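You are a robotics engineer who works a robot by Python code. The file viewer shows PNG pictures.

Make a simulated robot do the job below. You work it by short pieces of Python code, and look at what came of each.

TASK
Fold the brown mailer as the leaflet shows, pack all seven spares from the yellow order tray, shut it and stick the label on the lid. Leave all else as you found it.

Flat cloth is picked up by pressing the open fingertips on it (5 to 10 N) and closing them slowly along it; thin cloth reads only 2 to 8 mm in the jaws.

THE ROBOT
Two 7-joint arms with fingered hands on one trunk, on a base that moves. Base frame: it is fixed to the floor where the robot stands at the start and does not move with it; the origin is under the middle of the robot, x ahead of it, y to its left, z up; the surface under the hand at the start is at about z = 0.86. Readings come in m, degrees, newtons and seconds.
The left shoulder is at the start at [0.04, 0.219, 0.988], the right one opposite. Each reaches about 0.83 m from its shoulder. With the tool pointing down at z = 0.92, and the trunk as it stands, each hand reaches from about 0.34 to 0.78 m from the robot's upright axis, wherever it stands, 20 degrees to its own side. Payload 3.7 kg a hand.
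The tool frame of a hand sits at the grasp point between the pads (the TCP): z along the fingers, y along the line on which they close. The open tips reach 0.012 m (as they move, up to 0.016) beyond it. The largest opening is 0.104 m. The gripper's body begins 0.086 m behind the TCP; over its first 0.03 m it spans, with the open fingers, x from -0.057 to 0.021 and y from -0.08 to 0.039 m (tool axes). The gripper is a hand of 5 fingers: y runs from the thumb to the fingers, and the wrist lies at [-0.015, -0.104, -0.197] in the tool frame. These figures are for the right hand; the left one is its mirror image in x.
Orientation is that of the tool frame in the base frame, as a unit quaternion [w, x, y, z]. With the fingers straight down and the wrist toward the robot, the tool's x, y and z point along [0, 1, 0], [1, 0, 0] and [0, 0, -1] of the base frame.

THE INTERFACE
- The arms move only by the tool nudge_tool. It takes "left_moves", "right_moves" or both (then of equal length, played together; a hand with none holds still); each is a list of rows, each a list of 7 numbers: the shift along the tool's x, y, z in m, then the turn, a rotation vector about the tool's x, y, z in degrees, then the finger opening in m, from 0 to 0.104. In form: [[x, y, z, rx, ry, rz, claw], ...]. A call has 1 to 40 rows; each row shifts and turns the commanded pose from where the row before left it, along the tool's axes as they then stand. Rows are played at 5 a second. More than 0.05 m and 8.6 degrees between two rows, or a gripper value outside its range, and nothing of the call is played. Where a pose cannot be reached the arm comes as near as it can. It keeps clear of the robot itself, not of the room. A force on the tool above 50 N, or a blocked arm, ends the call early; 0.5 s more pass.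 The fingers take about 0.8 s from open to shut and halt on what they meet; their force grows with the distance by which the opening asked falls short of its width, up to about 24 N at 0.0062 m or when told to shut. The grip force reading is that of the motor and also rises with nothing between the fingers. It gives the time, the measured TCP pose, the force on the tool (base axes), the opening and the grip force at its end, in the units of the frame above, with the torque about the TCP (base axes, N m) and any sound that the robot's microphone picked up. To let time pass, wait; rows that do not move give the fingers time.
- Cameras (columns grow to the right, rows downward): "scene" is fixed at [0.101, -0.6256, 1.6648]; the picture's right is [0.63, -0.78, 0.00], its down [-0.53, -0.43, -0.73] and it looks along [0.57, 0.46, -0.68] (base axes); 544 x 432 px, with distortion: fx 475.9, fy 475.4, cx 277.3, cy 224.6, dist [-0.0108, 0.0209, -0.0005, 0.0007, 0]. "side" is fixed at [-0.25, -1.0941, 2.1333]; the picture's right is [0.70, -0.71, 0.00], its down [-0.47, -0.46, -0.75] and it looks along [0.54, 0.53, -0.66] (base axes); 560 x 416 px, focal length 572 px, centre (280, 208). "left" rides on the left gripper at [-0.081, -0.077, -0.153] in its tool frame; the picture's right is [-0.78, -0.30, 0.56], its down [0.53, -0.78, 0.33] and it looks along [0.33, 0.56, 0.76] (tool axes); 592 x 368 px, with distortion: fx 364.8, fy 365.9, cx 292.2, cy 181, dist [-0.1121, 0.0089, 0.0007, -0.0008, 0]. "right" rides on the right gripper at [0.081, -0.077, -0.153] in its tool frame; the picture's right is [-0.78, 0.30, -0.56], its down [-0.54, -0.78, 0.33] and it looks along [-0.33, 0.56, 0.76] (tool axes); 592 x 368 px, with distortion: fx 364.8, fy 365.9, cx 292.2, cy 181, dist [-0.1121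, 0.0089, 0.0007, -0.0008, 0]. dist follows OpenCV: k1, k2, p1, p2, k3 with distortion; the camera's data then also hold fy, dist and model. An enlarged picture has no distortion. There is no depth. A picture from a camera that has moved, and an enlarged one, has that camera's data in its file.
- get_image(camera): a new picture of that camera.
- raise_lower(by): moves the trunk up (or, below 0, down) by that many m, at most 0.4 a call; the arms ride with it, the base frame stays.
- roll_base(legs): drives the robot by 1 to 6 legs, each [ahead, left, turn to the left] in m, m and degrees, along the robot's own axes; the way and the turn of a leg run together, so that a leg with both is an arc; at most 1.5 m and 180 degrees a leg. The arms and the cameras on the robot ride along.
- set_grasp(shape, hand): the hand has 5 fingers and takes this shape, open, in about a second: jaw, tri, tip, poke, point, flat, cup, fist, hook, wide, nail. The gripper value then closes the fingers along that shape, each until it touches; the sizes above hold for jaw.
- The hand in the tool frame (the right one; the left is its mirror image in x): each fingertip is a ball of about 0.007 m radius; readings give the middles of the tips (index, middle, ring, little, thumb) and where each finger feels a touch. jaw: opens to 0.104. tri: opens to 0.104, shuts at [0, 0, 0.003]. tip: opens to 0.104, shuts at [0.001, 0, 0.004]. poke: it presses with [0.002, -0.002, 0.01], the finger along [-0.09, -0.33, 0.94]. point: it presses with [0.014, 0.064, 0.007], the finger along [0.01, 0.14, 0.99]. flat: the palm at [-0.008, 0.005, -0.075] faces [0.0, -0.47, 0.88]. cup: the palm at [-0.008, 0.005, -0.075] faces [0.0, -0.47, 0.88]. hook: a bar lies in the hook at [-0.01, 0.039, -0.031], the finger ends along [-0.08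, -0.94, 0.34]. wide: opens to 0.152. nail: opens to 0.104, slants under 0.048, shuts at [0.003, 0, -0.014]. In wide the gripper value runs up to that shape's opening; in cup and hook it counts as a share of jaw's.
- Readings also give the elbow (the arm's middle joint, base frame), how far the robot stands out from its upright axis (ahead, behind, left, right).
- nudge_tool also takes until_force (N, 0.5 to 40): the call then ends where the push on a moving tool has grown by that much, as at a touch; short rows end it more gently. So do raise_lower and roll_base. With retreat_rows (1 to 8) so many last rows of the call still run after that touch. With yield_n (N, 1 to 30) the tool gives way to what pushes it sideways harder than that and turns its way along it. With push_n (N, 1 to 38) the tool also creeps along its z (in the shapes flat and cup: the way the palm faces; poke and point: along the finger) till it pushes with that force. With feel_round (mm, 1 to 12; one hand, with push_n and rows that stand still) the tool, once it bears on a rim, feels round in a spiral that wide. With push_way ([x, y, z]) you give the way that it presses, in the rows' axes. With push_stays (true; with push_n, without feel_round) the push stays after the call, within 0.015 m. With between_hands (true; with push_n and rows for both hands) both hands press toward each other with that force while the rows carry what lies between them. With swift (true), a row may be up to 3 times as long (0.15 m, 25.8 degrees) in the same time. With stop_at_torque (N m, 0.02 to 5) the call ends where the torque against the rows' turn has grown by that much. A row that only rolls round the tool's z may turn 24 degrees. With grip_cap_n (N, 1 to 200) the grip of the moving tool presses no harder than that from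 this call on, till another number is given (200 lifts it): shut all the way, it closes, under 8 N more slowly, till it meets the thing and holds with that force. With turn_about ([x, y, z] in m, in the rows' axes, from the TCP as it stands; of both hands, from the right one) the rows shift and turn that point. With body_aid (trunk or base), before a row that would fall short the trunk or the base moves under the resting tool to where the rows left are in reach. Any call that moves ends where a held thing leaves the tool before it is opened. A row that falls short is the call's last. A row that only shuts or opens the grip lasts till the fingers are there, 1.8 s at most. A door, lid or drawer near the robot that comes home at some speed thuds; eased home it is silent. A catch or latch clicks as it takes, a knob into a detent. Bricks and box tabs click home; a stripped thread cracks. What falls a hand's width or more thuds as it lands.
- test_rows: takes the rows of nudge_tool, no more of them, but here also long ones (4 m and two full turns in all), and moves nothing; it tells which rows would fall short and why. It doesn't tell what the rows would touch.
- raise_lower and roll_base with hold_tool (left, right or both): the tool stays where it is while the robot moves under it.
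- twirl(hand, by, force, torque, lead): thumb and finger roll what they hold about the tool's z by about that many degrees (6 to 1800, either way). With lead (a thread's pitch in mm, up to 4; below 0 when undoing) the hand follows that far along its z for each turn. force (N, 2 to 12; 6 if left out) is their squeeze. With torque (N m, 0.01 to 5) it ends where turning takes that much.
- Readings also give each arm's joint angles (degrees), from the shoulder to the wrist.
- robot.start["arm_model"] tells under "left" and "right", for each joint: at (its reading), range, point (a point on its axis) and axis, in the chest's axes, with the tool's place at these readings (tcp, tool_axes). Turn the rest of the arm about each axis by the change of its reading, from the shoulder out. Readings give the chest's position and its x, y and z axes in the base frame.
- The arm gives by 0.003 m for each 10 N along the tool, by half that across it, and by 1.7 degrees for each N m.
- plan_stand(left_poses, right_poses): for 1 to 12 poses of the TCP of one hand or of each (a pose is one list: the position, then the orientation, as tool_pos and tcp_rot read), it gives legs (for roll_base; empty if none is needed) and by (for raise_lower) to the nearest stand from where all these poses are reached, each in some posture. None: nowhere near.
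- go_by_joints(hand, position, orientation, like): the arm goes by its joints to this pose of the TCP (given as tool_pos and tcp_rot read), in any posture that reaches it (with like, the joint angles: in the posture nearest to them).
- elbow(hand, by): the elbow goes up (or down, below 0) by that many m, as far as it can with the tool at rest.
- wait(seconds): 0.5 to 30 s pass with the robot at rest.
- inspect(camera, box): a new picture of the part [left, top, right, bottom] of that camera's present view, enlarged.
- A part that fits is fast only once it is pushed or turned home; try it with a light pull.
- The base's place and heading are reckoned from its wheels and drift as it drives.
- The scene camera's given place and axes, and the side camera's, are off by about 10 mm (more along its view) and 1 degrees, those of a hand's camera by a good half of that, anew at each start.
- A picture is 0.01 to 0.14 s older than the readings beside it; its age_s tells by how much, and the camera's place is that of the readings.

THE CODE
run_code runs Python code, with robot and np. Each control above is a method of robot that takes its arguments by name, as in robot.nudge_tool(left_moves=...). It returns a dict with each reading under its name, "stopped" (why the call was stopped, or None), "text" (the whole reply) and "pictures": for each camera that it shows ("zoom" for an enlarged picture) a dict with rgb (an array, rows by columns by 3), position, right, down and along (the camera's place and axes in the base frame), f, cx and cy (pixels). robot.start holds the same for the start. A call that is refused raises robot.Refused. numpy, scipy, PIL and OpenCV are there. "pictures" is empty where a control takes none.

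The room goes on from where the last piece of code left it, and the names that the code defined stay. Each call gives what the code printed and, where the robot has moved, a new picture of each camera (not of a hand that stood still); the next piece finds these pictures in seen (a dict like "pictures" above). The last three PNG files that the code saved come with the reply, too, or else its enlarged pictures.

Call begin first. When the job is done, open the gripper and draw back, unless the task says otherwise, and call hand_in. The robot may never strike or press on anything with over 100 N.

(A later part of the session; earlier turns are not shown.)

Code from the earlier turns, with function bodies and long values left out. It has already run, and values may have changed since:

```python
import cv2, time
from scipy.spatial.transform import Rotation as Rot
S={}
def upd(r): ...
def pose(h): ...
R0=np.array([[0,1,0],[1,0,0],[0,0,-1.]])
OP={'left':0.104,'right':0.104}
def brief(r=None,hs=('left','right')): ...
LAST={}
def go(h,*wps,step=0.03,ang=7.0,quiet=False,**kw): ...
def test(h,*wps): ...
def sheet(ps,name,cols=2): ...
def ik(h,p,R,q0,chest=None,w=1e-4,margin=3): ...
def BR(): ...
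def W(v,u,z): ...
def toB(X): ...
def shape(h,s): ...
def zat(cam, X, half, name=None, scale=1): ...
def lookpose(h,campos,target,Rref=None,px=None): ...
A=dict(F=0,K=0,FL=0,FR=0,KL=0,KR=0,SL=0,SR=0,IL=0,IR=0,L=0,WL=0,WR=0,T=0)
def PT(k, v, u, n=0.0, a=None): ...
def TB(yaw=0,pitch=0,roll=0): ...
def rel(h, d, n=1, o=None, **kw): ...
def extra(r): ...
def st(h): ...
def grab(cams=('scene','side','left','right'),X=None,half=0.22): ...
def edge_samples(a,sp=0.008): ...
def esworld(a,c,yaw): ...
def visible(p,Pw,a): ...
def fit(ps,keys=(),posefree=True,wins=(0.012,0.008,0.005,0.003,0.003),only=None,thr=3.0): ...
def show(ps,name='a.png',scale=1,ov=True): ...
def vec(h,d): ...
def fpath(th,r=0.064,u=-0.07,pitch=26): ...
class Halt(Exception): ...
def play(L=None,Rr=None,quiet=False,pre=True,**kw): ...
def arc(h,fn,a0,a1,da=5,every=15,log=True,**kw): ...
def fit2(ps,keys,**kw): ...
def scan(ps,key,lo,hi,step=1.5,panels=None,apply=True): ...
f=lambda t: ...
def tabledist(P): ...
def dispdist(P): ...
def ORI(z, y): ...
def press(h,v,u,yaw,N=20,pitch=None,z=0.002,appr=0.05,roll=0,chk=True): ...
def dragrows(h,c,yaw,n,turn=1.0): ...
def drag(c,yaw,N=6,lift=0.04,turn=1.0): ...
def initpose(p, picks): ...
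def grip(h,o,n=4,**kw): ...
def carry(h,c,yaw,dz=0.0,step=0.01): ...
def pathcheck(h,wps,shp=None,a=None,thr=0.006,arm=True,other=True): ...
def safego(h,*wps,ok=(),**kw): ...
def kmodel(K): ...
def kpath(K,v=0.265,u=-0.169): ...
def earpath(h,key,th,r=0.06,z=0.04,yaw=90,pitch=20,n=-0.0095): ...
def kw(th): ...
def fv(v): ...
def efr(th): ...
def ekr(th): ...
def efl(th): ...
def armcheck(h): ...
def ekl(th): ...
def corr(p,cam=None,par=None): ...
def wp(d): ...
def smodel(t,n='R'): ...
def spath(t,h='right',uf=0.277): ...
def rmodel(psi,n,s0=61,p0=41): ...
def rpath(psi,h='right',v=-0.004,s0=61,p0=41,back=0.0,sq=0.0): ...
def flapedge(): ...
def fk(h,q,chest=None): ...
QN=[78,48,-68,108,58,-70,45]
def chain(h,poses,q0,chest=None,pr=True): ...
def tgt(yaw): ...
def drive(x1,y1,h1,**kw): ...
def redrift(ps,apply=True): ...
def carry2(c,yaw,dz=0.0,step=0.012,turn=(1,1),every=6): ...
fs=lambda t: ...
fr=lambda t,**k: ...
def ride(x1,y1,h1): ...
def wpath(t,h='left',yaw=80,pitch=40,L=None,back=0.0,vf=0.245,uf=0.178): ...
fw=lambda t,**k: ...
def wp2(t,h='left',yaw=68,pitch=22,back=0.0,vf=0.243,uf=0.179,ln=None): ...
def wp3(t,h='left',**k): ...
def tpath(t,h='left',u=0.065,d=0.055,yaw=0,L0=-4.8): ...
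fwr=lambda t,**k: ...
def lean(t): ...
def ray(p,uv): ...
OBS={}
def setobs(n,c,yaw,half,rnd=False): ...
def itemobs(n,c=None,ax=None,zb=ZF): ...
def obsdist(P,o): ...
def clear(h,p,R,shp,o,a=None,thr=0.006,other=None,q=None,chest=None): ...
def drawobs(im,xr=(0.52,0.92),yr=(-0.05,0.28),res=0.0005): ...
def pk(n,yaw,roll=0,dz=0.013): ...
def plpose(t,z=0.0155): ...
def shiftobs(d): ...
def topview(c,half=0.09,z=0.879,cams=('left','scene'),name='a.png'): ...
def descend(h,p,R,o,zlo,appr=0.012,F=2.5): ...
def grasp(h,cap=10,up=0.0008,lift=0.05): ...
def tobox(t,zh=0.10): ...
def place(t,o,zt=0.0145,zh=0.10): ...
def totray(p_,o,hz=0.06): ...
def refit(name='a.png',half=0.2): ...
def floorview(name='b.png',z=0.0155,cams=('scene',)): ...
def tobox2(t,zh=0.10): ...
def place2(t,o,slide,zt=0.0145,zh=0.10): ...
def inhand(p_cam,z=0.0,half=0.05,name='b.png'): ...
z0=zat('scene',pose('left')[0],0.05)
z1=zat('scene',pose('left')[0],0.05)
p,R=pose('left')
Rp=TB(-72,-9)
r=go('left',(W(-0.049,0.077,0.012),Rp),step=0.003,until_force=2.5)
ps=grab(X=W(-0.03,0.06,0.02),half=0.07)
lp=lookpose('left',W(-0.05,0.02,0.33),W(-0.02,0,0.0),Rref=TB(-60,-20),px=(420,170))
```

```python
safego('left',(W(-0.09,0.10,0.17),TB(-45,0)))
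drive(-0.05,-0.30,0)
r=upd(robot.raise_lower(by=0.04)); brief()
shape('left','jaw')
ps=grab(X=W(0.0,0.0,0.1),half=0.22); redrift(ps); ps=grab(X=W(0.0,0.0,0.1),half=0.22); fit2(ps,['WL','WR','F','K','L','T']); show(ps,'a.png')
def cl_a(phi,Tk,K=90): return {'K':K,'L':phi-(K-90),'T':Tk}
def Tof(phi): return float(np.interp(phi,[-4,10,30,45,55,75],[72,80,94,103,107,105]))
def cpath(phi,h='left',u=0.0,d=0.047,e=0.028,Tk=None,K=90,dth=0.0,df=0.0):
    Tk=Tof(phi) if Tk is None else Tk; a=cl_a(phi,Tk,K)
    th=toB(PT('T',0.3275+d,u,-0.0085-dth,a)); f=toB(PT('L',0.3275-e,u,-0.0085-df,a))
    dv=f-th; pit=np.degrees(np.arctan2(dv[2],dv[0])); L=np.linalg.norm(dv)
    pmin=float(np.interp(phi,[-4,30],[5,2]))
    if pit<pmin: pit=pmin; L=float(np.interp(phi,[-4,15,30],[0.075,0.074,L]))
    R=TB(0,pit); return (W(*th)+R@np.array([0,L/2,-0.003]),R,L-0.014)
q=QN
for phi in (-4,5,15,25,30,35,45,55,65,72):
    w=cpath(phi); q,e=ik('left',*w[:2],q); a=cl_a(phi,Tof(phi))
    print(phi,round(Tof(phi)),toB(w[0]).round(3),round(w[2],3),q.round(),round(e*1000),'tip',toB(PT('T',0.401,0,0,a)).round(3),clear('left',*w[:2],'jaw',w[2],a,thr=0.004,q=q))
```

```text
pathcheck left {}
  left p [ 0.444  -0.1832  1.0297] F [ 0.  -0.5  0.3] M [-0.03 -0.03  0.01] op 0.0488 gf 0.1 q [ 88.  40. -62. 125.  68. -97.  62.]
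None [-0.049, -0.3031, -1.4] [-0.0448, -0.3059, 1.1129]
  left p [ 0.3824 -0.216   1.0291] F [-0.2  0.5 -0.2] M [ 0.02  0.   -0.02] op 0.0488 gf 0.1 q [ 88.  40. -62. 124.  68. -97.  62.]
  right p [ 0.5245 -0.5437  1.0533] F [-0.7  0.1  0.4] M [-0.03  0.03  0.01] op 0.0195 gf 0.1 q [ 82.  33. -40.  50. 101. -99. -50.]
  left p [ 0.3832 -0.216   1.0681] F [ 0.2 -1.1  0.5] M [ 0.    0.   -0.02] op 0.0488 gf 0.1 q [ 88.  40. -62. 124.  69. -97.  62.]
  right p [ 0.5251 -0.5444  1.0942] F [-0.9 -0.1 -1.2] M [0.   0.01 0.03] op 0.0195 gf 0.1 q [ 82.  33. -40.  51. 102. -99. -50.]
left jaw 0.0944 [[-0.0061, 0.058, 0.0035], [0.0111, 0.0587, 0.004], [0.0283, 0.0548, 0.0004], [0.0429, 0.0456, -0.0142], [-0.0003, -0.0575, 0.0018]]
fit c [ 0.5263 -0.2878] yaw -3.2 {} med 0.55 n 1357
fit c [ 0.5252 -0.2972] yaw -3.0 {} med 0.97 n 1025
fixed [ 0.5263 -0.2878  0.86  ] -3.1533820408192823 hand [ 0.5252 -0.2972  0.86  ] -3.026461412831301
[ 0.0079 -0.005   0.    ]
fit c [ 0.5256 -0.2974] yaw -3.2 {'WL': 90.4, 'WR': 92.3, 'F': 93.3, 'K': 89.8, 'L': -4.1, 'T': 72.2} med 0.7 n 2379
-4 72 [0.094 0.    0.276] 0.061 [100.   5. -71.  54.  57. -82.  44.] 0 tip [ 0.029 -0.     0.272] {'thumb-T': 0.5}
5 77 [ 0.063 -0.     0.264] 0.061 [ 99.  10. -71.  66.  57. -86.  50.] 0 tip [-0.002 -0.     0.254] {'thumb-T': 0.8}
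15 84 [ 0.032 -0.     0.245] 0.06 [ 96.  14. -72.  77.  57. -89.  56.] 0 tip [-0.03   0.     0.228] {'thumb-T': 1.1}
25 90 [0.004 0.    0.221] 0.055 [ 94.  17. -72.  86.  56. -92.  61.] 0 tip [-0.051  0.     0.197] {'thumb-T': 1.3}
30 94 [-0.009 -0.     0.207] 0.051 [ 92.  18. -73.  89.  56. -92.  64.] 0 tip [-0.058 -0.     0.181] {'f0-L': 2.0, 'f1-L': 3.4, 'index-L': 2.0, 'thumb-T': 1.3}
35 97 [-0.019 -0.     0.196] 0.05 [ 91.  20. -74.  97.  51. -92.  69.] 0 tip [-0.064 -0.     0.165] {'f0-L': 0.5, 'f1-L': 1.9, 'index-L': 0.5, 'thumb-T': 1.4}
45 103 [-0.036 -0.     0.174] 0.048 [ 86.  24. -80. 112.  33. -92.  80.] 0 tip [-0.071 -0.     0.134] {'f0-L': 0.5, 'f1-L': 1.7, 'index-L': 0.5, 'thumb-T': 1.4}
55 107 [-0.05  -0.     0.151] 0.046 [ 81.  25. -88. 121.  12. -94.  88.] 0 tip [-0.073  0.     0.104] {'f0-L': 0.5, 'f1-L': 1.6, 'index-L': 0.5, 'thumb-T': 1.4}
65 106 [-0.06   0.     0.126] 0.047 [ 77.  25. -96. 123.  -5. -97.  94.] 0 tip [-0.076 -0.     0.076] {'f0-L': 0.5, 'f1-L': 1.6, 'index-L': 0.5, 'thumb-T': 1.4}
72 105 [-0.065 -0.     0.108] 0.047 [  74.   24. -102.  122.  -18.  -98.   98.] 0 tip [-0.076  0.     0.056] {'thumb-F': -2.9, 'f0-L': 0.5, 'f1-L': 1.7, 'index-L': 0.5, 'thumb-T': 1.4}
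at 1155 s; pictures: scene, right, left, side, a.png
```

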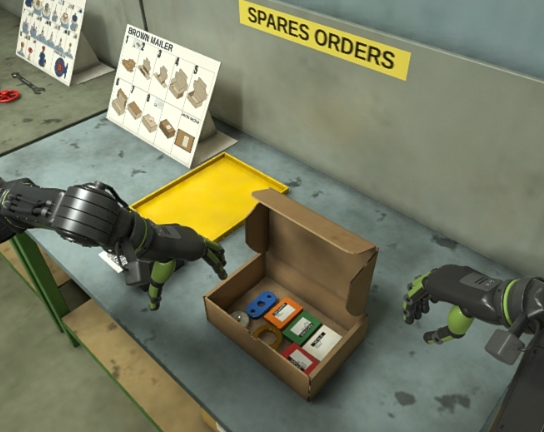

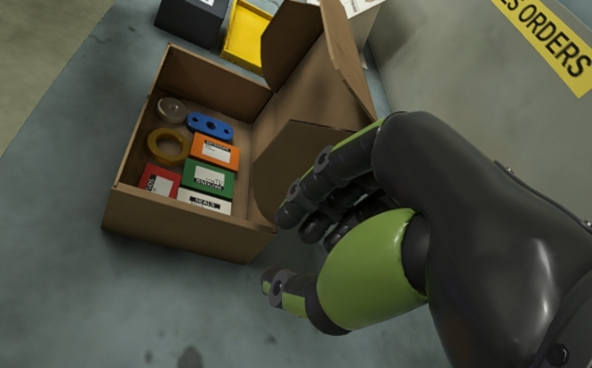

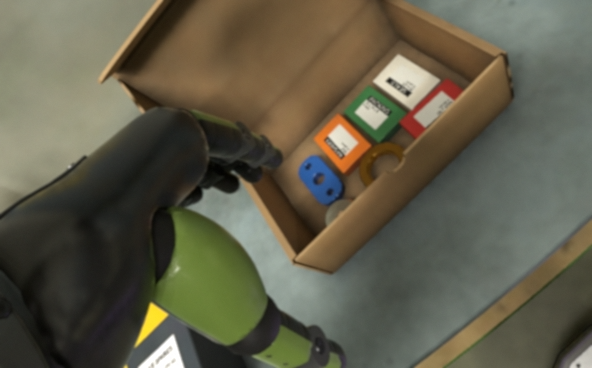

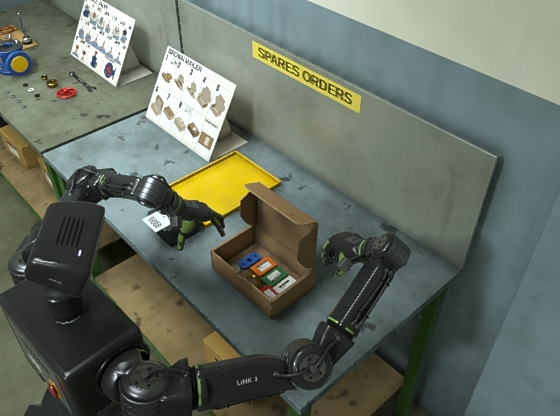

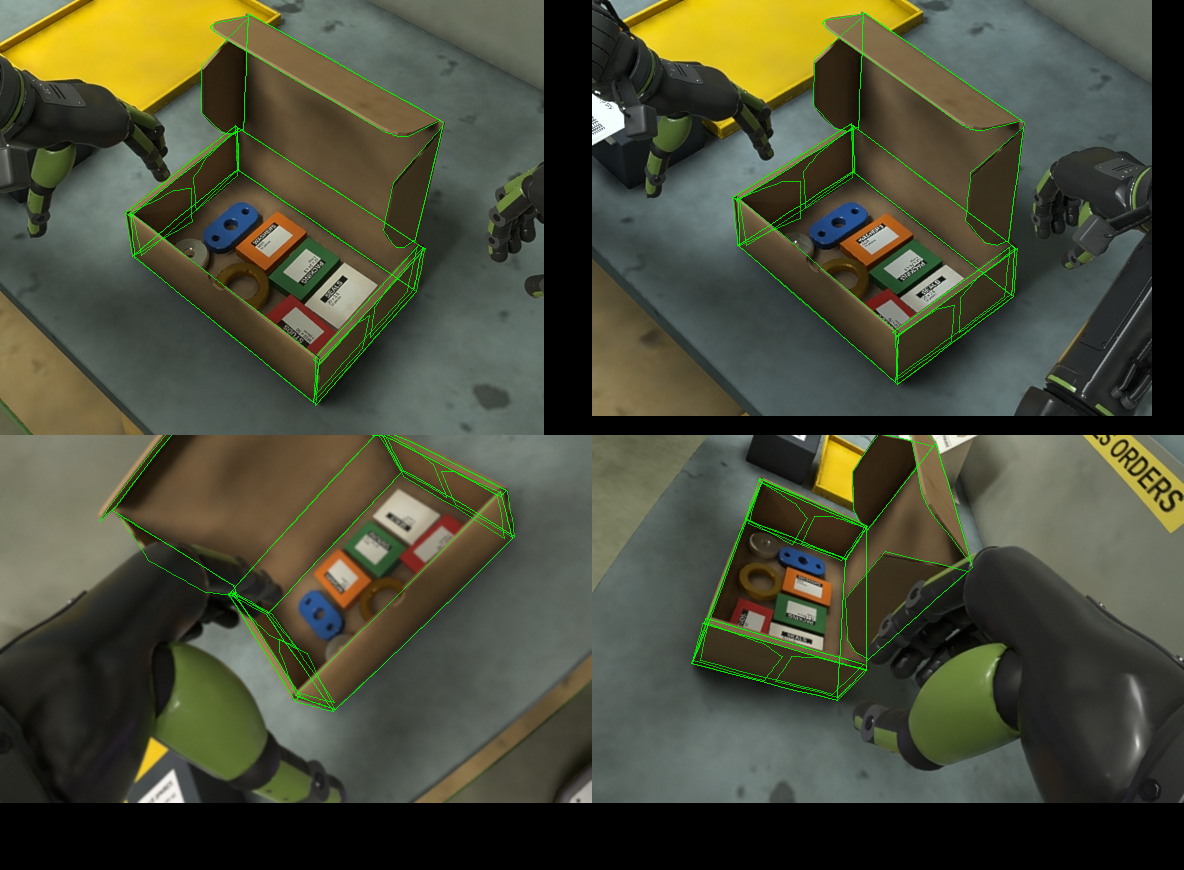

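```python
def fpath(phi,pit,o,e=0.024,u=0.0,df=0.0,K=90):
    f=PT('L',0.3275-e,u,-0.0085-df,cl_a(phi,72,K)); R=TB(0,pit)
    return (f-R@np.array([0,(o+0.014)/2,0.0035]),R,o)
def p1(phi,df=0.0): return fpath(phi,float(np.interp(phi,[-4,20,45],[-10,-12,-3])),float(np.interp(phi,[-4,30,45],[0.098,0.098,0.07])),df=df)
q=QN
for phi in (-4,5,15,25,30,35,40,45):
    w=p1(phi); q,e=ik('left',*w[:2],q); a=cl_a(phi,72)
    print(phi,toB(w[0]).round(3),round(w[2],3),q.round(),round(e*1000),clear('left',*w[:2],'jaw',w[2],a,thr=0.012,q=q))
w0=p1(-4,df=0.007)
wps=[(W(-0.08,0.05,0.30),TB(-20,0),0.098),(w0[0]+BR()@[-0.03,0,0.07],TB(0,0),0.098),(w0[0]+[0,0,0.045],TB(0,-5),0.098),w0]
chain('left',wps,S['left_joint angles']); pathcheck('left',wps); test('left',*wps)
```

```text
-4 [0.049 0.    0.233] 0.098 [ 98.   5. -70.  52.  64. -92.  42.] 0 {'f0-L': 0.6, 'f1-L': 0.9, 'f2-L': 2.3, 'index-L': 0.6, 'f0-T': 3.6, 'f1-T': 4.3, 'f2-T': 3.4, 'index-T': 3.6}
5 [0.027 0.    0.235] 0.098 [ 98.   7. -70.  60.  65. -95.  46.] 0 {'f0-L': 0.6, 'f1-L': 1.5, 'f2-L': 5.3, 'index-L': 0.6, 'f0-T': 7.7, 'f1-T': 8.2, 'f2-T': 7.1, 'index-T': 7.7}
15 [0.003 0.    0.233] 0.098 [ 97.  10. -69.  68.  66. -98.  51.] 0 {'f0-L': 0.7, 'f1-L': 2.1, 'f2-L': 8.3, 'index-L': 0.7, 'f0-T': 11.8, 'f1-T': 11.5, 'f2-T': 10.3, 'index-T': 11.8}
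25 [-0.021  0.     0.224] 0.098 [ 95.  14. -69.  78.  66. -99.  57.] 0 {'f0-L': 0.8, 'f1-L': 2.5, 'f2-L': 10.6, 'index-L': 0.8}
30 [-0.033  0.     0.217] 0.098 [ 94.  15. -69.  84.  65. -99.  60.] 0 {'f0-L': 0.8, 'f1-L': 2.7, 'f2-L': 11.4, 'index-L': 0.8}
35 [-0.04  -0.     0.209] 0.089 [ 93.  17. -70.  88.  63. -99.  63.] 0 {'f0-L': 0.8, 'f1-L': 2.8, 'index-L': 0.8}
40 [-0.045  0.     0.2  ] 0.079 [ 91.  18. -70.  92.  61. -98.  65.] 0 {'f0-L': 0.9, 'f1-L': 3.0, 'index-L': 0.9}
45 [-0.051 -0.     0.191] 0.07 [ 90.  19. -71.  96.  59. -98.  68.] 0 {'f0-L': 0.9, 'f1-L': 3.1, 'index-L': 0.9}
    l [ 98.  29. -60.  99.  74. -97.  44.] 0 elbow [0.29 0.05 1.2 ]
    l [103.  10. -69.  67.  62. -94.  50.] 0 elbow [ 0.31 -0.06  1.23]
    l [102.   4. -69.  52.  63. -91.  42.] 0 elbow [ 0.31 -0.09  1.22]
    l [ 98.   3. -70.  49.  64. -91.  41.] 0 elbow [ 0.31 -0.09  1.2 ]
pathcheck left {'f0-L': 5.9, 'index-L': 5.9}
every row is in reach
left fingertips at the last pose, as now bent (base frame): [[0.638, -0.309, 1.08], [0.64, -0.292, 1.079], [0.642, -0.276, 1.083], [0.642, -0.26, 1.101], [0.523, -0.297, 1.102]]
at 1157 s; pictures: scene, side
```

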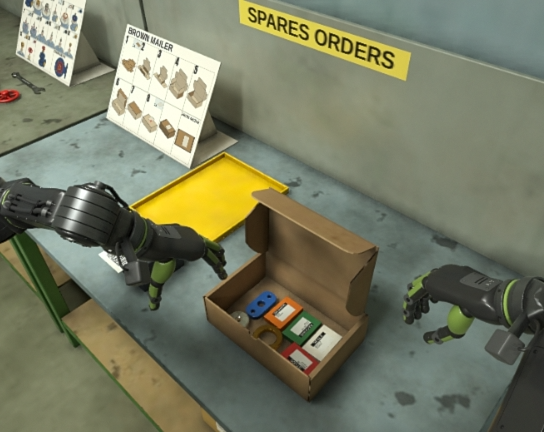

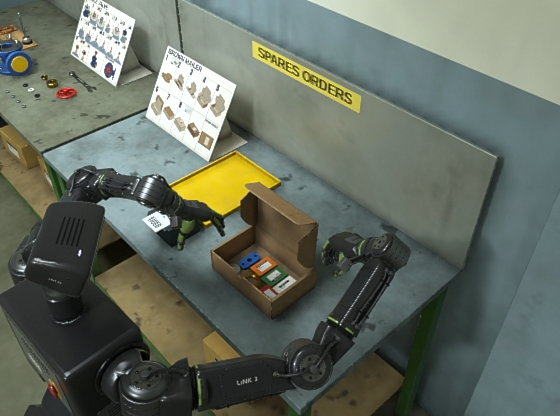

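```python
lpr=lookpose('right',W(-0.085,-0.36,0.27),W(-0.03,-0.05,0.10),px=(165,150)); print(toB(lpr[0]),Rot.from_matrix(lpr[1]@R0.T).as_euler('zyx',degrees=True))
safego('right',(lpr[0],lpr[1],0.02))
go('left',*wps[:3]); go('left',w0,step=0.015,until_force=3)
arc('left',p1,-6,30,da=3,every=12,until_force=8)
A.update(K=92,L=28)
ps=grab(X=W(0.0,0.0,0.12),half=0.19); scan(ps,'L',15,40,panels=['L','T','WL','WR']); fit2(ps,['WL','WR','K','L','T']); show(ps,'a.png')
```

```text
[ 0.0171 -0.227   0.1701] [72.7896 -2.1929 32.4809]
pathcheck right {}
  right p [ 0.5253 -0.5236  1.0288] F [ 0.3 -0.3  0.1] M [-0.02 -0.01 -0.01] op 0.0195 gf 0.0 q [ 62.  36. -29.  60. 111. -85. -57.]
  left p [ 0.5801 -0.3004  1.1356] F [ 0.8  0.  -0.4] M [0.03 0.03 0.  ] op 0.0961 gf 0.0 q [101.   5. -68.  53.  62. -92.  42.]
  left p [ 0.584  -0.3012  1.0939] F [ 0.3  0.  -0.4] M [0.   0.02 0.02] op 0.0961 gf 0.2 q [ 98.   4. -68.  50.  63. -91.  40.]
   6  left idx [ 0.0791 -0.0043  0.2222] th [-0.0315  0.0021  0.2442] F [ 1.6 -0.   0.7] op 0.0952 [[-0.0075, 0.0445, -0.0134], None, None, None, None]
  18  left idx [ 0.0414 -0.0059  0.2177] th [-0.0609  0.0006  0.2417] F [ 1.5 -0.2 -0.2] op 0.0939 [[-0.006, 0.0445, 0.008], None, None, None, None]
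  30  left idx [ 0.0155 -0.0031  0.2061] th [-0.0898  0.0028  0.2245] F [1.3 0.7 0.4] op 0.094 [[-0.005, 0.0462, 0.0082], None, None, None, None]
scan L [(28.5, 8411)]
fit c [ 0.5263 -0.2972] yaw -3.5 {'WL': 91.4, 'WR': 88.3, 'K': 89.9, 'L': 31.6, 'T': 70.2} med 0.73 n 1571
at 1172 s; pictures: scene, right, left, side, a.png
```

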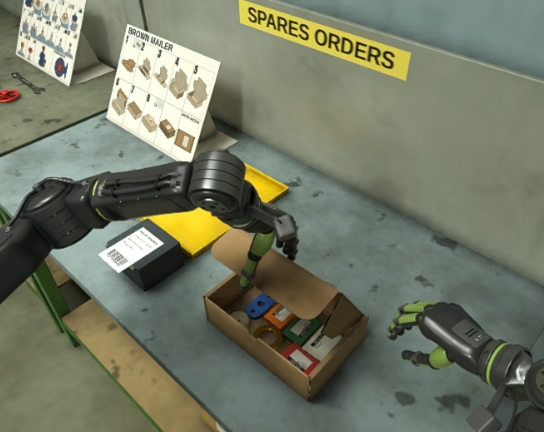

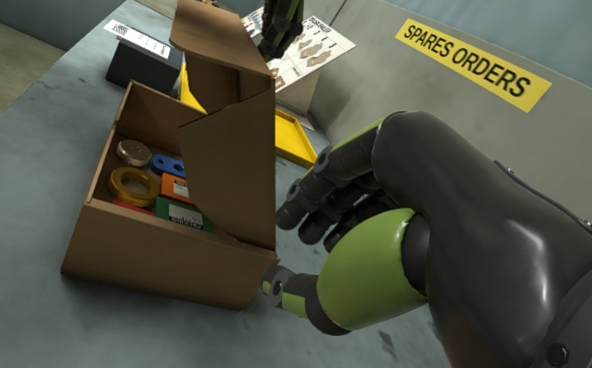

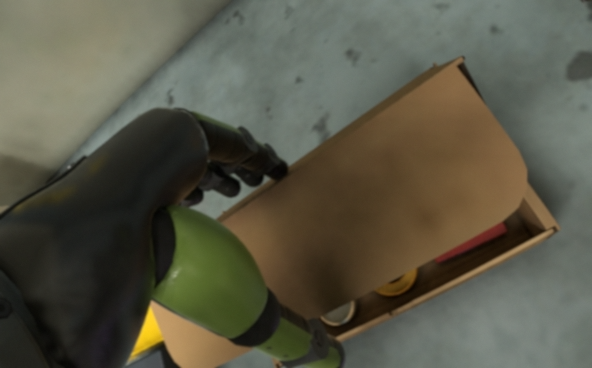

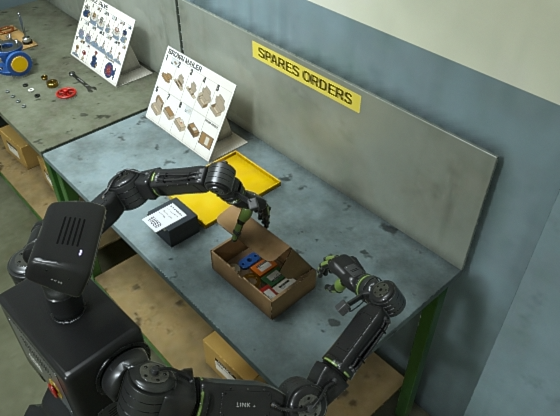

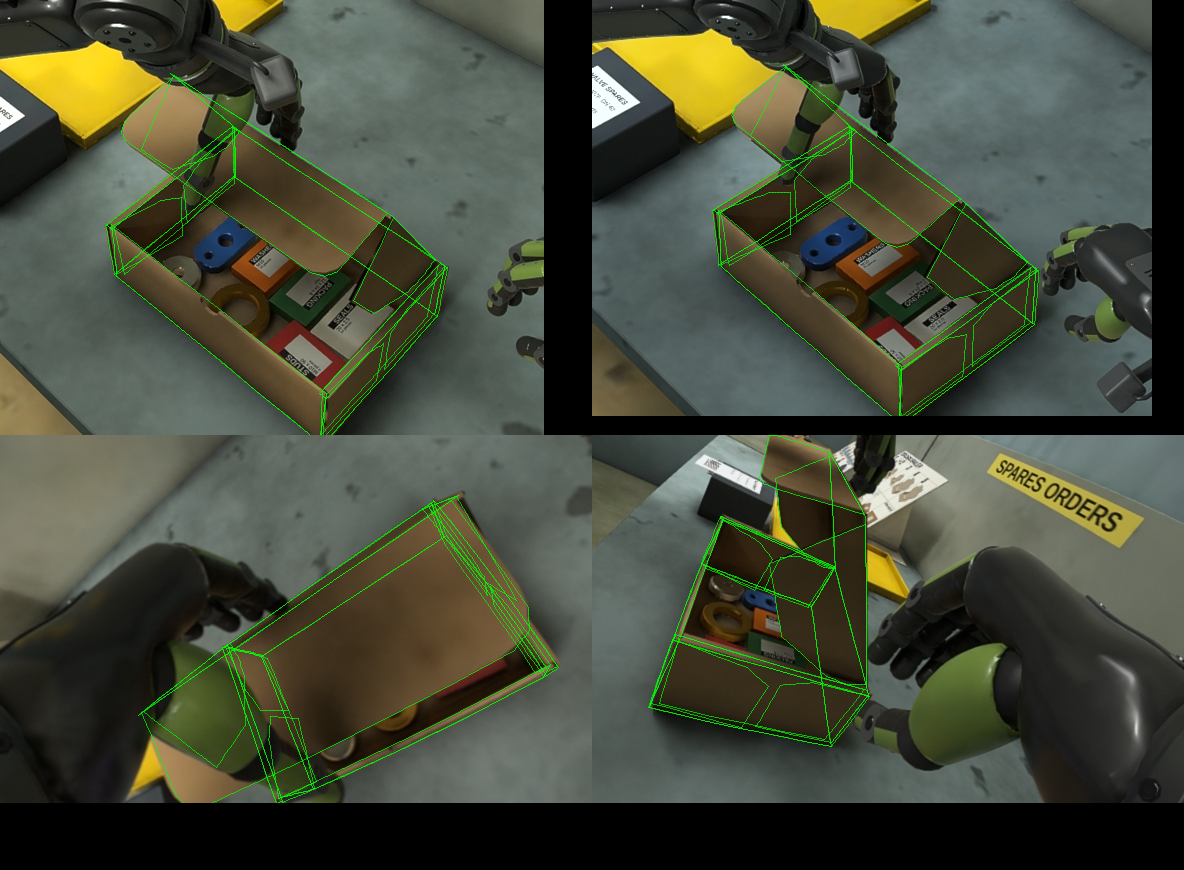

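```python
arc('left',p1,30,45,da=3,every=15,until_force=8)
def c2(s,**k): return cpath(float(np.interp(s,[0,1],[45,54])),Tk=float(np.interp(s,[0,1],[70,104])),e=0.026,**k)
for s0,s1 in ((0,0.35),(0.35,0.7),(0.7,1.0)):
    go('left',*[c2(s) for s in np.linspace(s0,s1,5)[(0 if s0==0 else 1):]],until_force=9,quiet=True); grip('left',OP['left'],2)
    if LAST['r']['stopped']: print('stopped'); break
A.update(K=89,L=55,T=102)
ps=grab(X=W(-0.03,0.0,0.1),half=0.16); scan(ps,'L',45,65,panels=['L','WL','WR']); scan(ps,'T',80,120); fit2(ps,['F','K','L','T']); show(ps,'a.png')
print('tip',toB(PT('T',0.401,0,-0.00125)),'wall top inner',toB(PT('F',-0.1615,0,0.00125)))
```

```text
45  left idx [-0.0054 -0.0075  0.183 ] th [-0.0914 -0.0012  0.1895] F [ 1.8 -0.4  1.1] op 0.075 [[-0.0055, 0.0423, 0.0083], None, None, None, None]
  left idx [-0.0136 -0.0067  0.1765] th [-0.0789 -0.0011  0.1651] F [0.7 0.8 2. ] op 0.0496 [[-0.0065, 0.0281, 0.0079], [0.0112, 0.0269, 0.0079], None, None, [0.0002, -0.0296, 0.0092]]
  left idx [-0.0193 -0.0043  0.1733] th [-0.0796  0.0008  0.1491] F [-1.7 -1.   3.4] op 0.0497 [None, None, None, None, [-0.001, -0.0302, 0.0079]]
  left idx [-0.023  -0.0063  0.1692] th [-0.0759 -0.0006  0.1376] F [-1.9 -0.3  0.9] op 0.0473 [None, None, None, None, [0.0002, -0.0279, 0.0067]]
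scan L [(55.5, 5462), (45.0, 2310)]
scan T [(98.0, 2094), (80.0, 940), (86.0, 814)]
fit c [ 0.5257 -0.2981] yaw -3.4 {'F': 93.5, 'K': 90.3, 'L': 53.9, 'T': 99.3} med 0.46 n 1359
tip [-0.0835 -0.      0.1102] wall top inner [-0.0797 -0.      0.0783]
at 1181 s; pictures: scene, left, side, a.png
```

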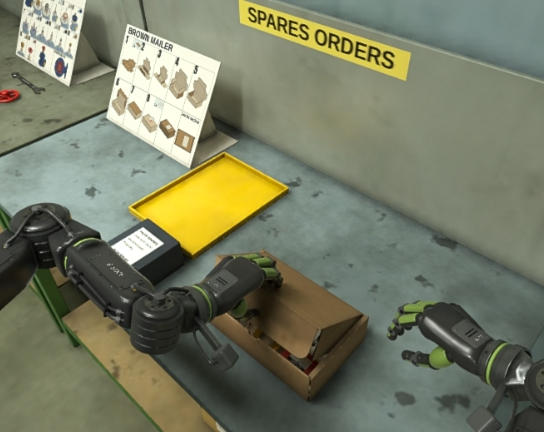

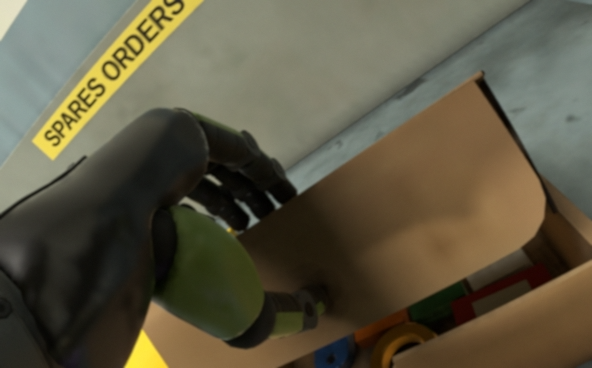

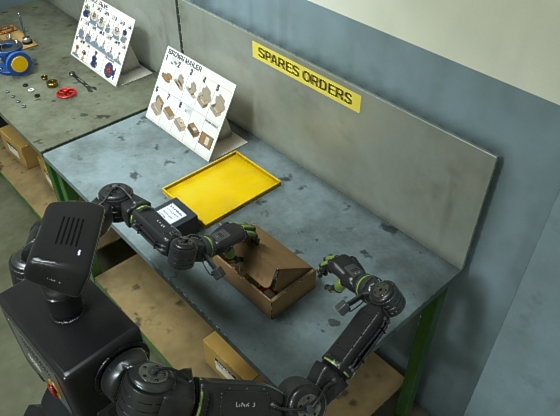

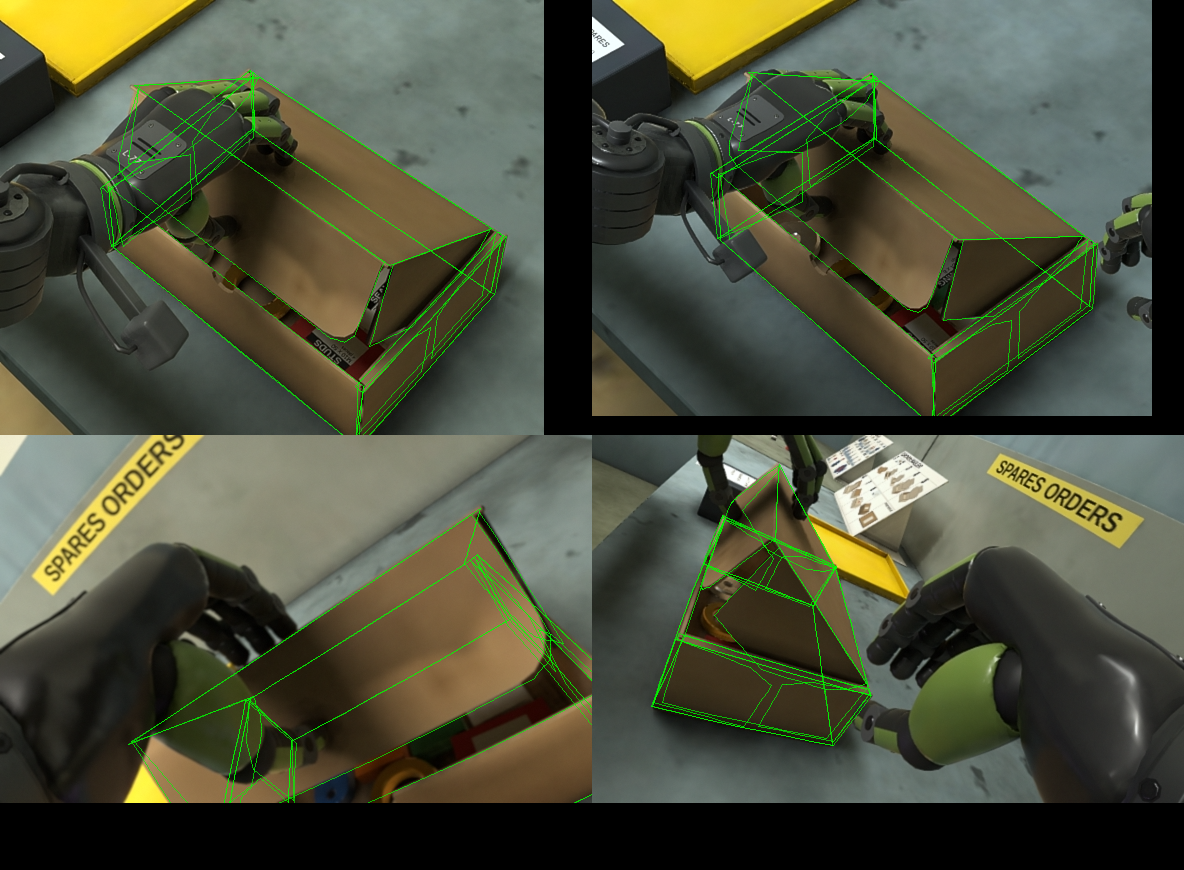

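```python
go('left',*[cpath(ph,Tk=tk,e=0.026) for ph,tk in ((55,107),(57,110),(59,111),(61,111))],until_force=9); grip('left',OP['left'],2)
A.update(L=61,T=106)
ps=grab(X=W(-0.04,-0.03,0.09),half=0.12); scan(ps,'L',52,70,panels=['L','WL','WR']); scan(ps,'T',90,120); fit2(ps,['F','K','L','T']); show(ps,'a.png')
print('tip',toB(PT('T',0.401,0,-0.00125)),'wall top inner',toB(PT('F',-0.1615,0,0.00125)))
```

```text
left p [ 0.4704 -0.2956  0.993 ] F [-2.7  2.1  1.4] M [ 0.06  0.05 -0.04] op 0.0441 gf 0.1 q [ 77.  26. -96. 123.  -7. -96.  94.]
  left idx [-0.0318 -0.0067  0.1507] th [-0.0743 -0.0001  0.1101] F [-3.7  0.9  1.5] op 0.0443 [None, None, None, None, [-0.0004, -0.0261, 0.0076]]
scan L [(62.5, 5643)]
scan T [(111.0, 1473), (100.5, 1287)]
fit c [ 0.5255 -0.2979] yaw -3.3 {'F': 93.0, 'K': 90.3, 'L': 62.8, 'T': 108.9} med 0.44 n 1314
tip [-0.0744  0.      0.0809] wall top inner [-0.0803  0.      0.0783]
at 1182 s; pictures: scene, left, side, a.png
```

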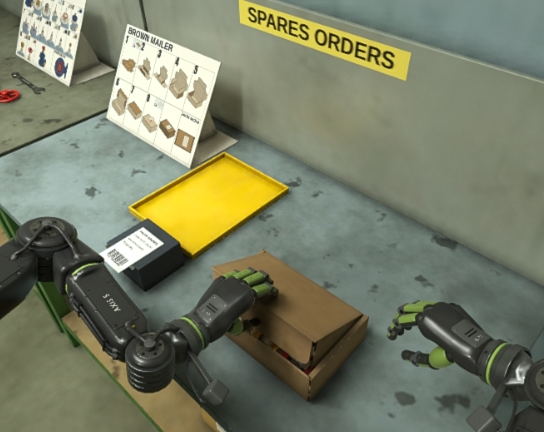

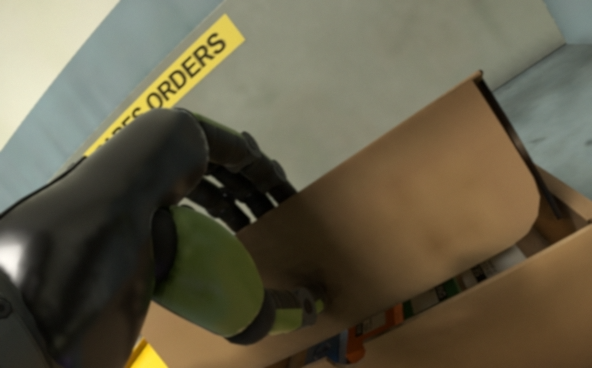

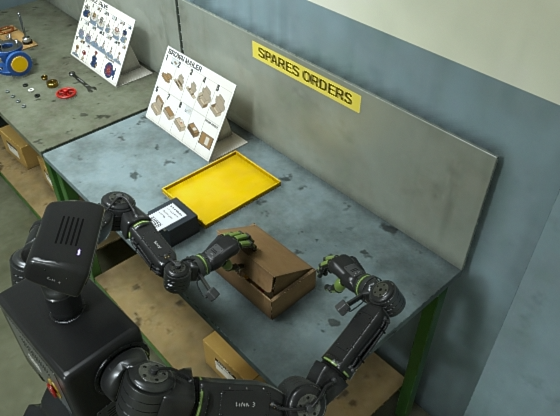

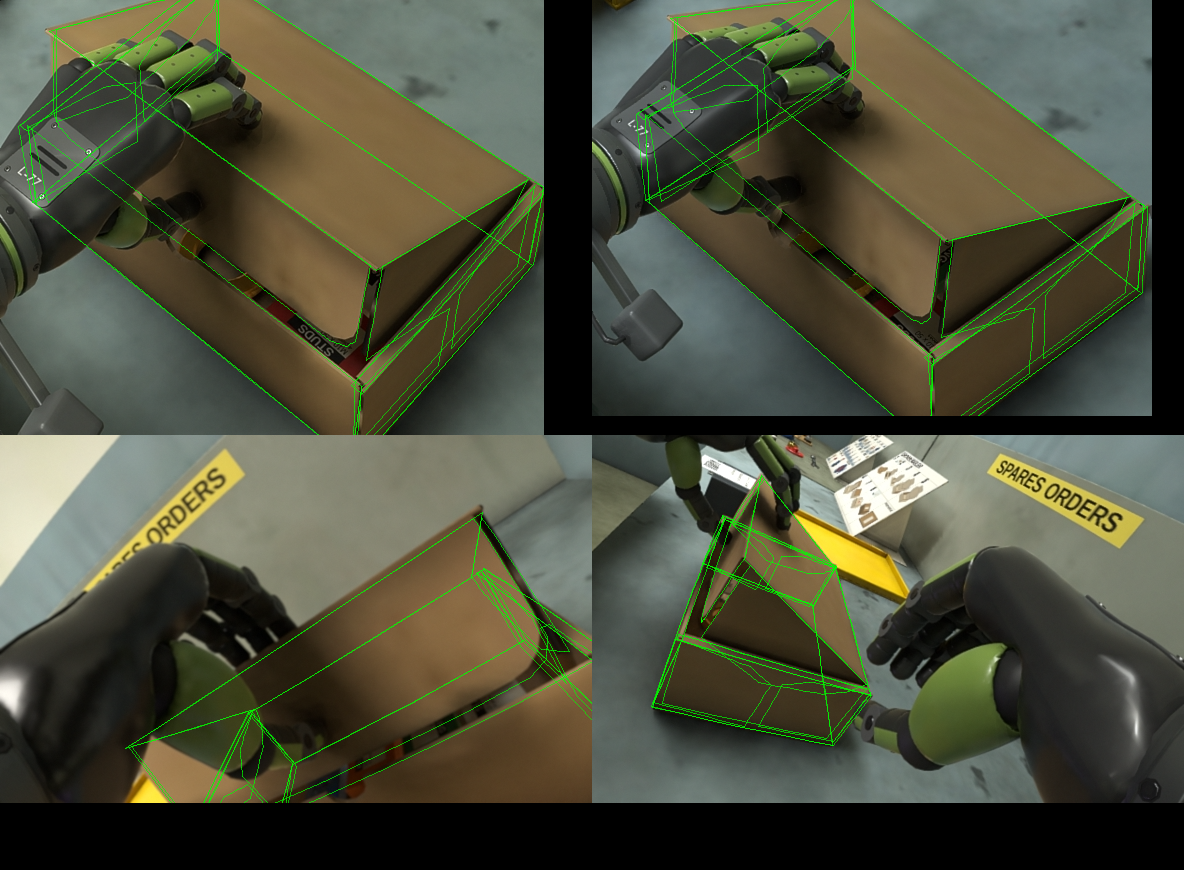

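```python
go('left',*[cpath(ph,Tk=tk,e=0.026,df=df) for ph,tk,df in ((63,110,-0.002),(65,108,-0.004),(66.5,106,-0.005))],until_force=8); grip('left',OP['left'],2)
A.update(L=68,T=103)
ps=grab(X=W(-0.04,-0.03,0.09),half=0.12); fit2(ps,['F','K','L','T']); show(ps,'a.png')
print('tip',toB(PT('T',0.401,0,-0.00125)),'wall top inner',toB(PT('F',-0.1615,0,0.00125)))
```

```text
left p [ 0.4643 -0.2944  0.9814] F [-2.3  1.4  1.6] M [ 0.01  0.02 -0.03] op 0.0429 gf 5.3 q [ 75.  25. -97. 123.  -9. -96.  94.]
  left idx [-0.0397 -0.0062  0.1377] th [-0.0796 -0.0005  0.0998] F [-0.8  0.4  2.2] op 0.042 [[-0.0057, 0.0221, 0.0058], [0.0105, 0.0225, 0.0063], [0.0269, 0.0213, 0.0025], None, [0.0, -0.0247, 0.007]]
fit c [ 0.5256 -0.2981] yaw -3.4 {'F': 92.9, 'K': 90.4, 'L': 67.8, 'T': 102.1} med 0.5 n 1325
tip [-0.0828 -0.      0.068 ] wall top inner [-0.0804 -0.      0.0783]
at 1184 s; pictures: scene, left, side, a.png
```

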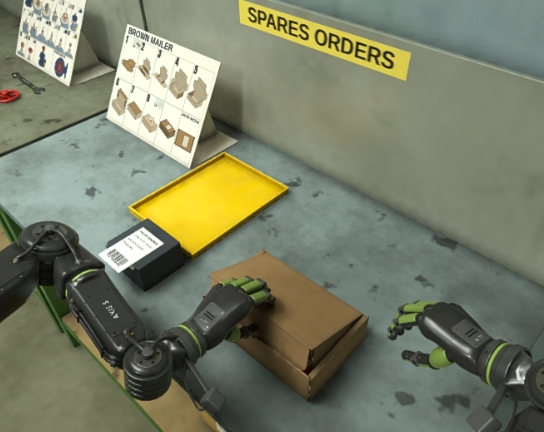

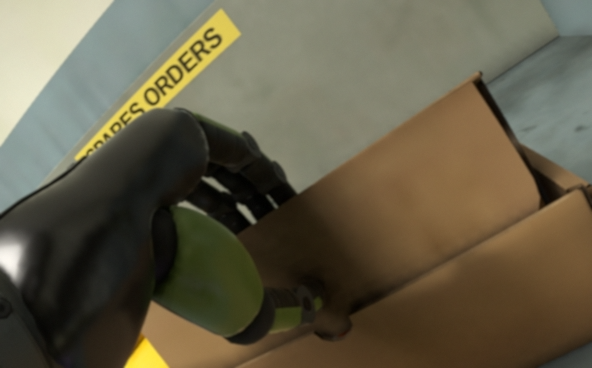

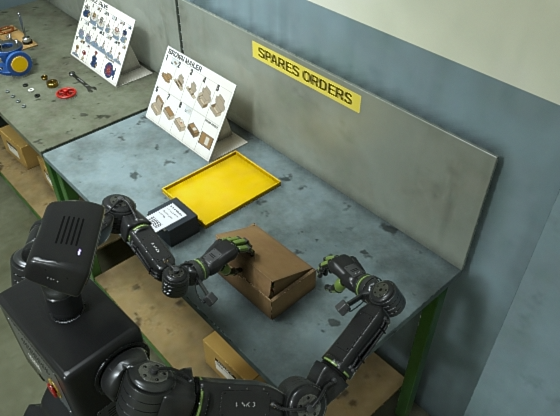

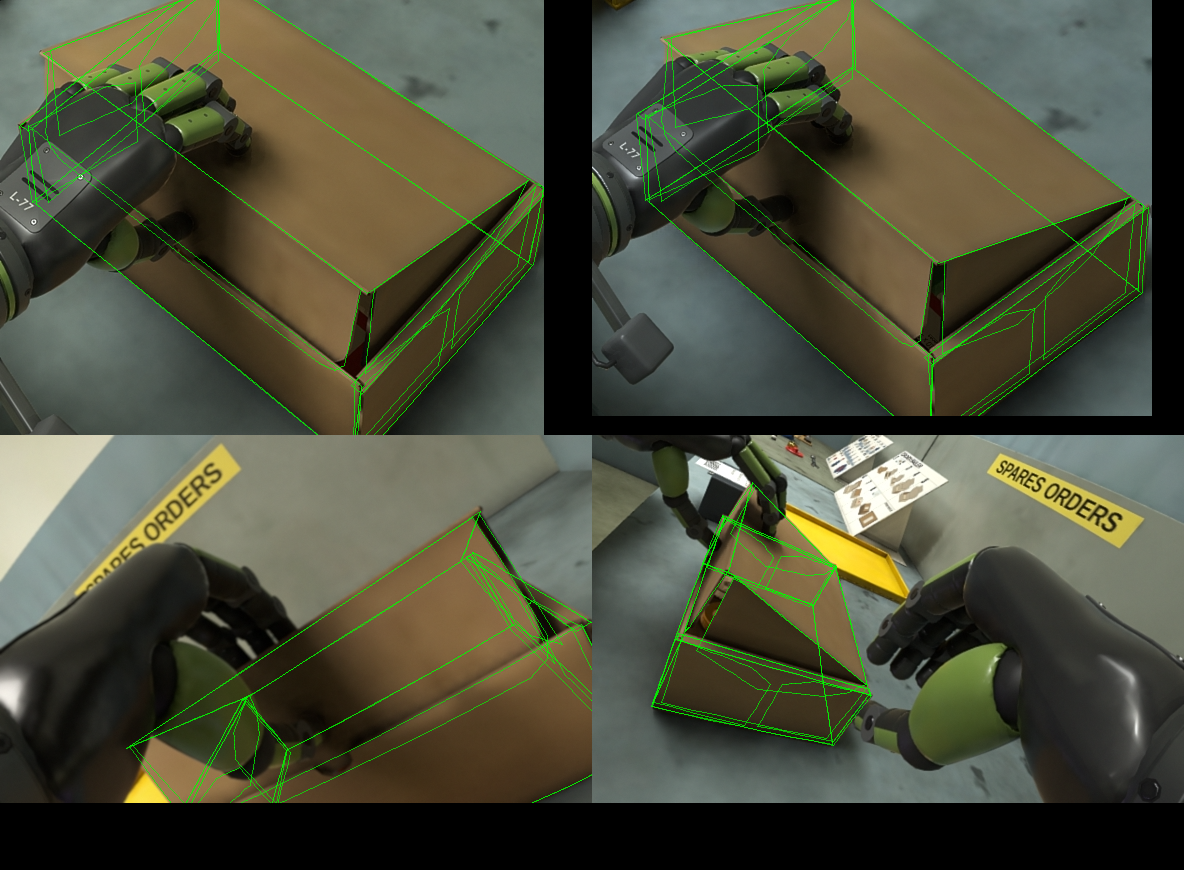

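```python
def p3(phi): return fpath(phi,float(np.interp(phi,[68,80,90],[41,25,20])),float(np.interp(phi,[68,74,90],[0.042,0.056,0.06])),e=0.026,df=-0.001)
for ph in (69,72,76,82,90): w=p3(ph); print(ph,clear('left',*w[:2],'jaw',w[2],cl_a(ph,float(np.interp(ph,[68,90],[101,88]))),thr=0.008))
arc('left',p3,68,82,da=1,every=7,until_force=10)
A.update(L=82,T=93)
ps=grab(X=W(-0.02,-0.02,0.07),half=0.14); fit2(ps,['F','K','L']); show(ps,'a.png',ov=False)
```

```text
69 {'f0-L': -0.3, 'f1-L': 1.2, 'index-L': -0.3, 'thumb-T': 3.6}
72 {'f0-L': -0.2, 'f1-L': 1.6, 'index-L': -0.2}
76 {'f0-L': -0.1, 'f1-L': 2.0, 'index-L': -0.1}
82 {'f0-L': -0.1, 'f1-L': 2.5, 'index-L': -0.1}
90 {'f0-L': -0.0, 'f1-L': 2.8, 'index-L': -0.0}
  75  left idx [-0.046  -0.0049  0.123 ] th [-0.1096  0.0008  0.0855] F [1.9 1.1 1.3] op 0.0572 [[-0.0063, 0.0318, 0.0083], [0.0113, 0.0326, 0.0088], None, None, None]
  82  left idx [-0.0535 -0.0056  0.1055] th [-0.1197  0.0004  0.0759] F [0.8 0.4 2.4] op 0.0569 [None, [0.0107, 0.0362, 0.012], None, None, None]
fit c [ 0.5259 -0.2982] yaw -3.2 {'F': 90.0, 'K': 90.5, 'L': 82.5} med 0.57 n 1584
at 1188 s; pictures: scene, left, side, a.png
```

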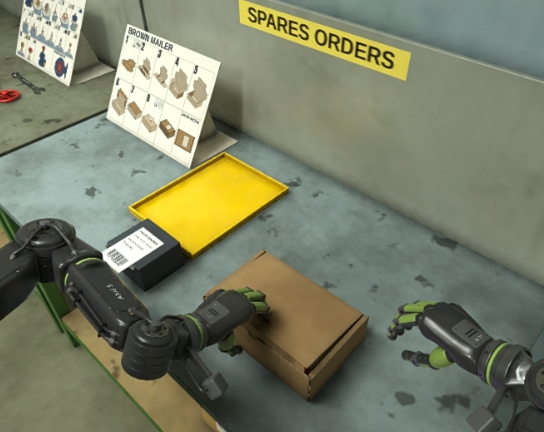

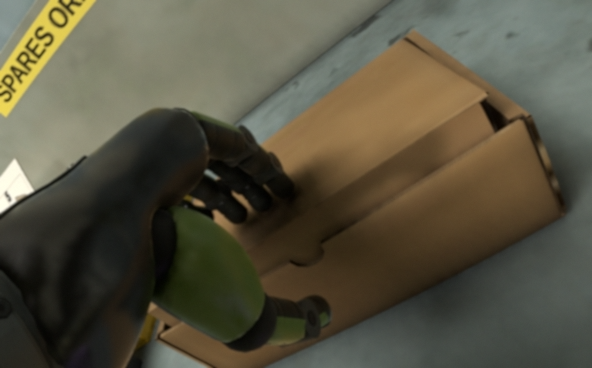

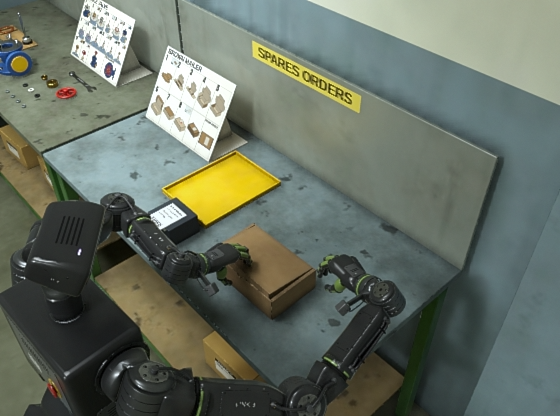

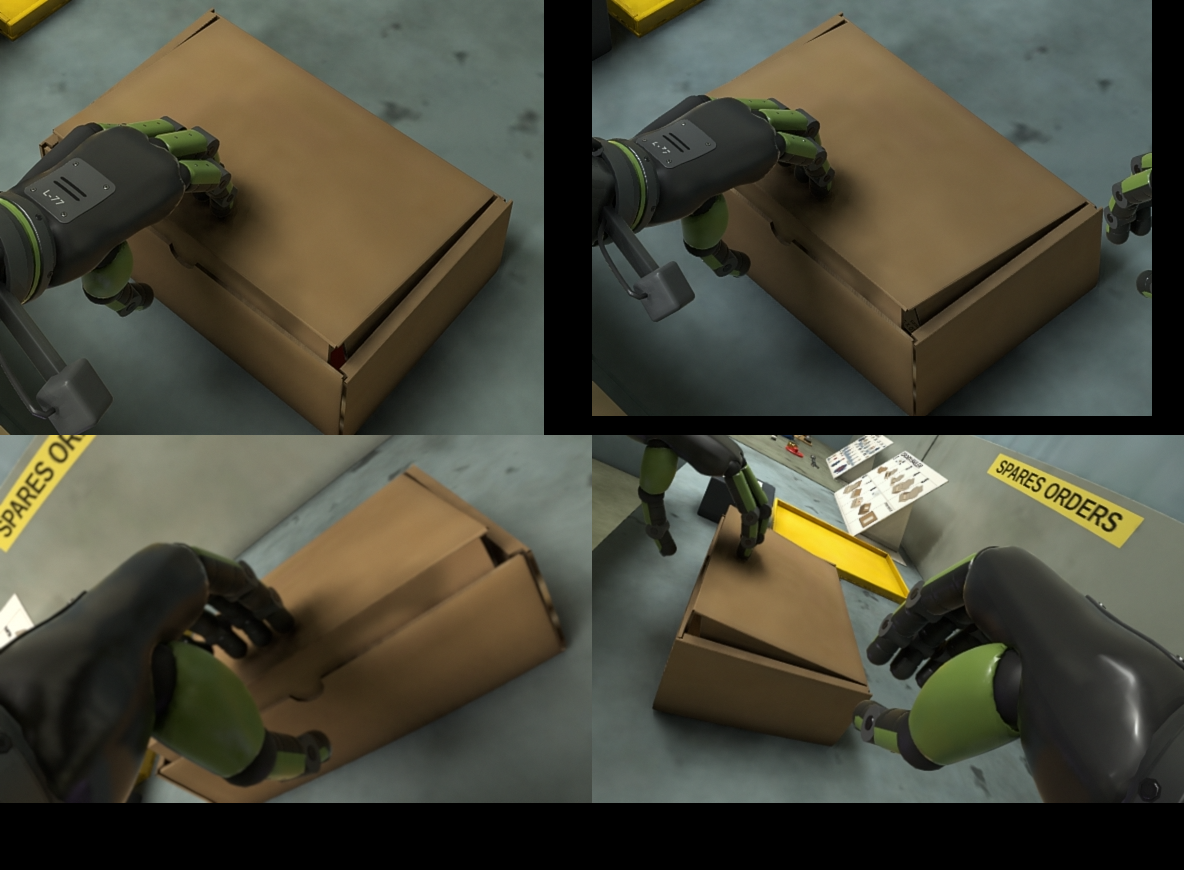

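```python
for ph in (84,86,88,89,90,91,92):
    r=go('left',p3(ph),step=0.003,until_force=8,quiet=True); r2=upd(robot.wait(seconds=0.5)); extra(r2); print(ph,end=''); st('left')
    if r['stopped'] or S['left_contact_force'][2]>9: break
A.update(L=89,T=89)
ps=grab(X=W(-0.02,-0.02,0.07),half=0.14); fit2(ps,['F','K','L'])
rel('left',[0,0,0.012],6); rel('left',[-0.01,0,0.04],3)
r=upd(robot.wait(seconds=2)); extra(r)
ps=grab(X=W(-0.02,-0.02,0.07),half=0.14); scan(ps,'L',60,95,panels=['L']); fit2(ps,['F','K','L']); show(ps,'a.png',ov=False)
```

```text
84  left idx [-0.0529 -0.006   0.1007] th [-0.1197  0.0002  0.0727] F [-0.4  0.5  2. ] op 0.0568 [None, [0.0121, 0.0363, 0.0121], None, None, None]
86  left idx [-0.0548 -0.0049  0.0944] th [-0.1222  0.0012  0.0678] F [ 0.8 -1.2  2.6] op 0.0574 [None, [0.0107, 0.036, 0.0119], None, None, None]
88  left idx [-0.0539 -0.0049  0.0907] th [-0.1216  0.0013  0.0649] F [-0.7  1.1  1.4] op 0.058 [None, [0.0106, 0.0356, 0.0122], None, None, None]
89  left idx [-0.055  -0.0066  0.0875] th [-0.1242 -0.0013  0.062 ] F [0.8 0.6 2. ] op 0.0586 [None, [0.0091, 0.0373, 0.013], None, None, None]
90  left idx [-0.056  -0.0052  0.0858] th [-0.1253  0.0006  0.0608] F [0.5 0.2 0.4] op 0.0584 [None, [0.0101, 0.037, 0.0134], None, None, None]
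91  left idx [-0.0565 -0.0056  0.0844] th [-0.1257  0.0002  0.0588] F [-1.1  0.4  5. ] op 0.0587 [None, [0.0112, 0.0376, 0.0118], None, None, None]
92  left idx [-0.0558 -0.0056  0.083 ] th [-0.1248  0.0004  0.0572] F [-0.5  0.6  7.9] op 0.0589 [None, [0.0099, 0.0367, 0.0118], None, None, None]
fit c [ 0.5255 -0.2979] yaw -3.1 {'F': 89.8, 'K': 90.4, 'L': 90.2} med 0.69 n 1685
  left p [ 0.4357 -0.2928  0.9399] F [ 0.5  0.8 -0.7] M [0.   0.03 0.04] op 0.0582 gf 0.1 q [ 74.  26. -87. 122.  19. -95.  88.]
  left p [ 0.4264 -0.2908  0.9832] F [-0.5 -0.2  0.2] M [-0.02 -0.01 -0.01] op 0.0585 gf 0.0 q [  79.   25.  -83.  125.   26. -100.   87.]
scan L [(90.0, 4660), (70.5, 2327)]
fit c [ 0.5255 -0.2981] yaw -3.1 {'F': 91.0, 'K': 90.2, 'L': 91.1} med 0.61 n 1686
at 1202 s; pictures: scene, left, side, a.png
```

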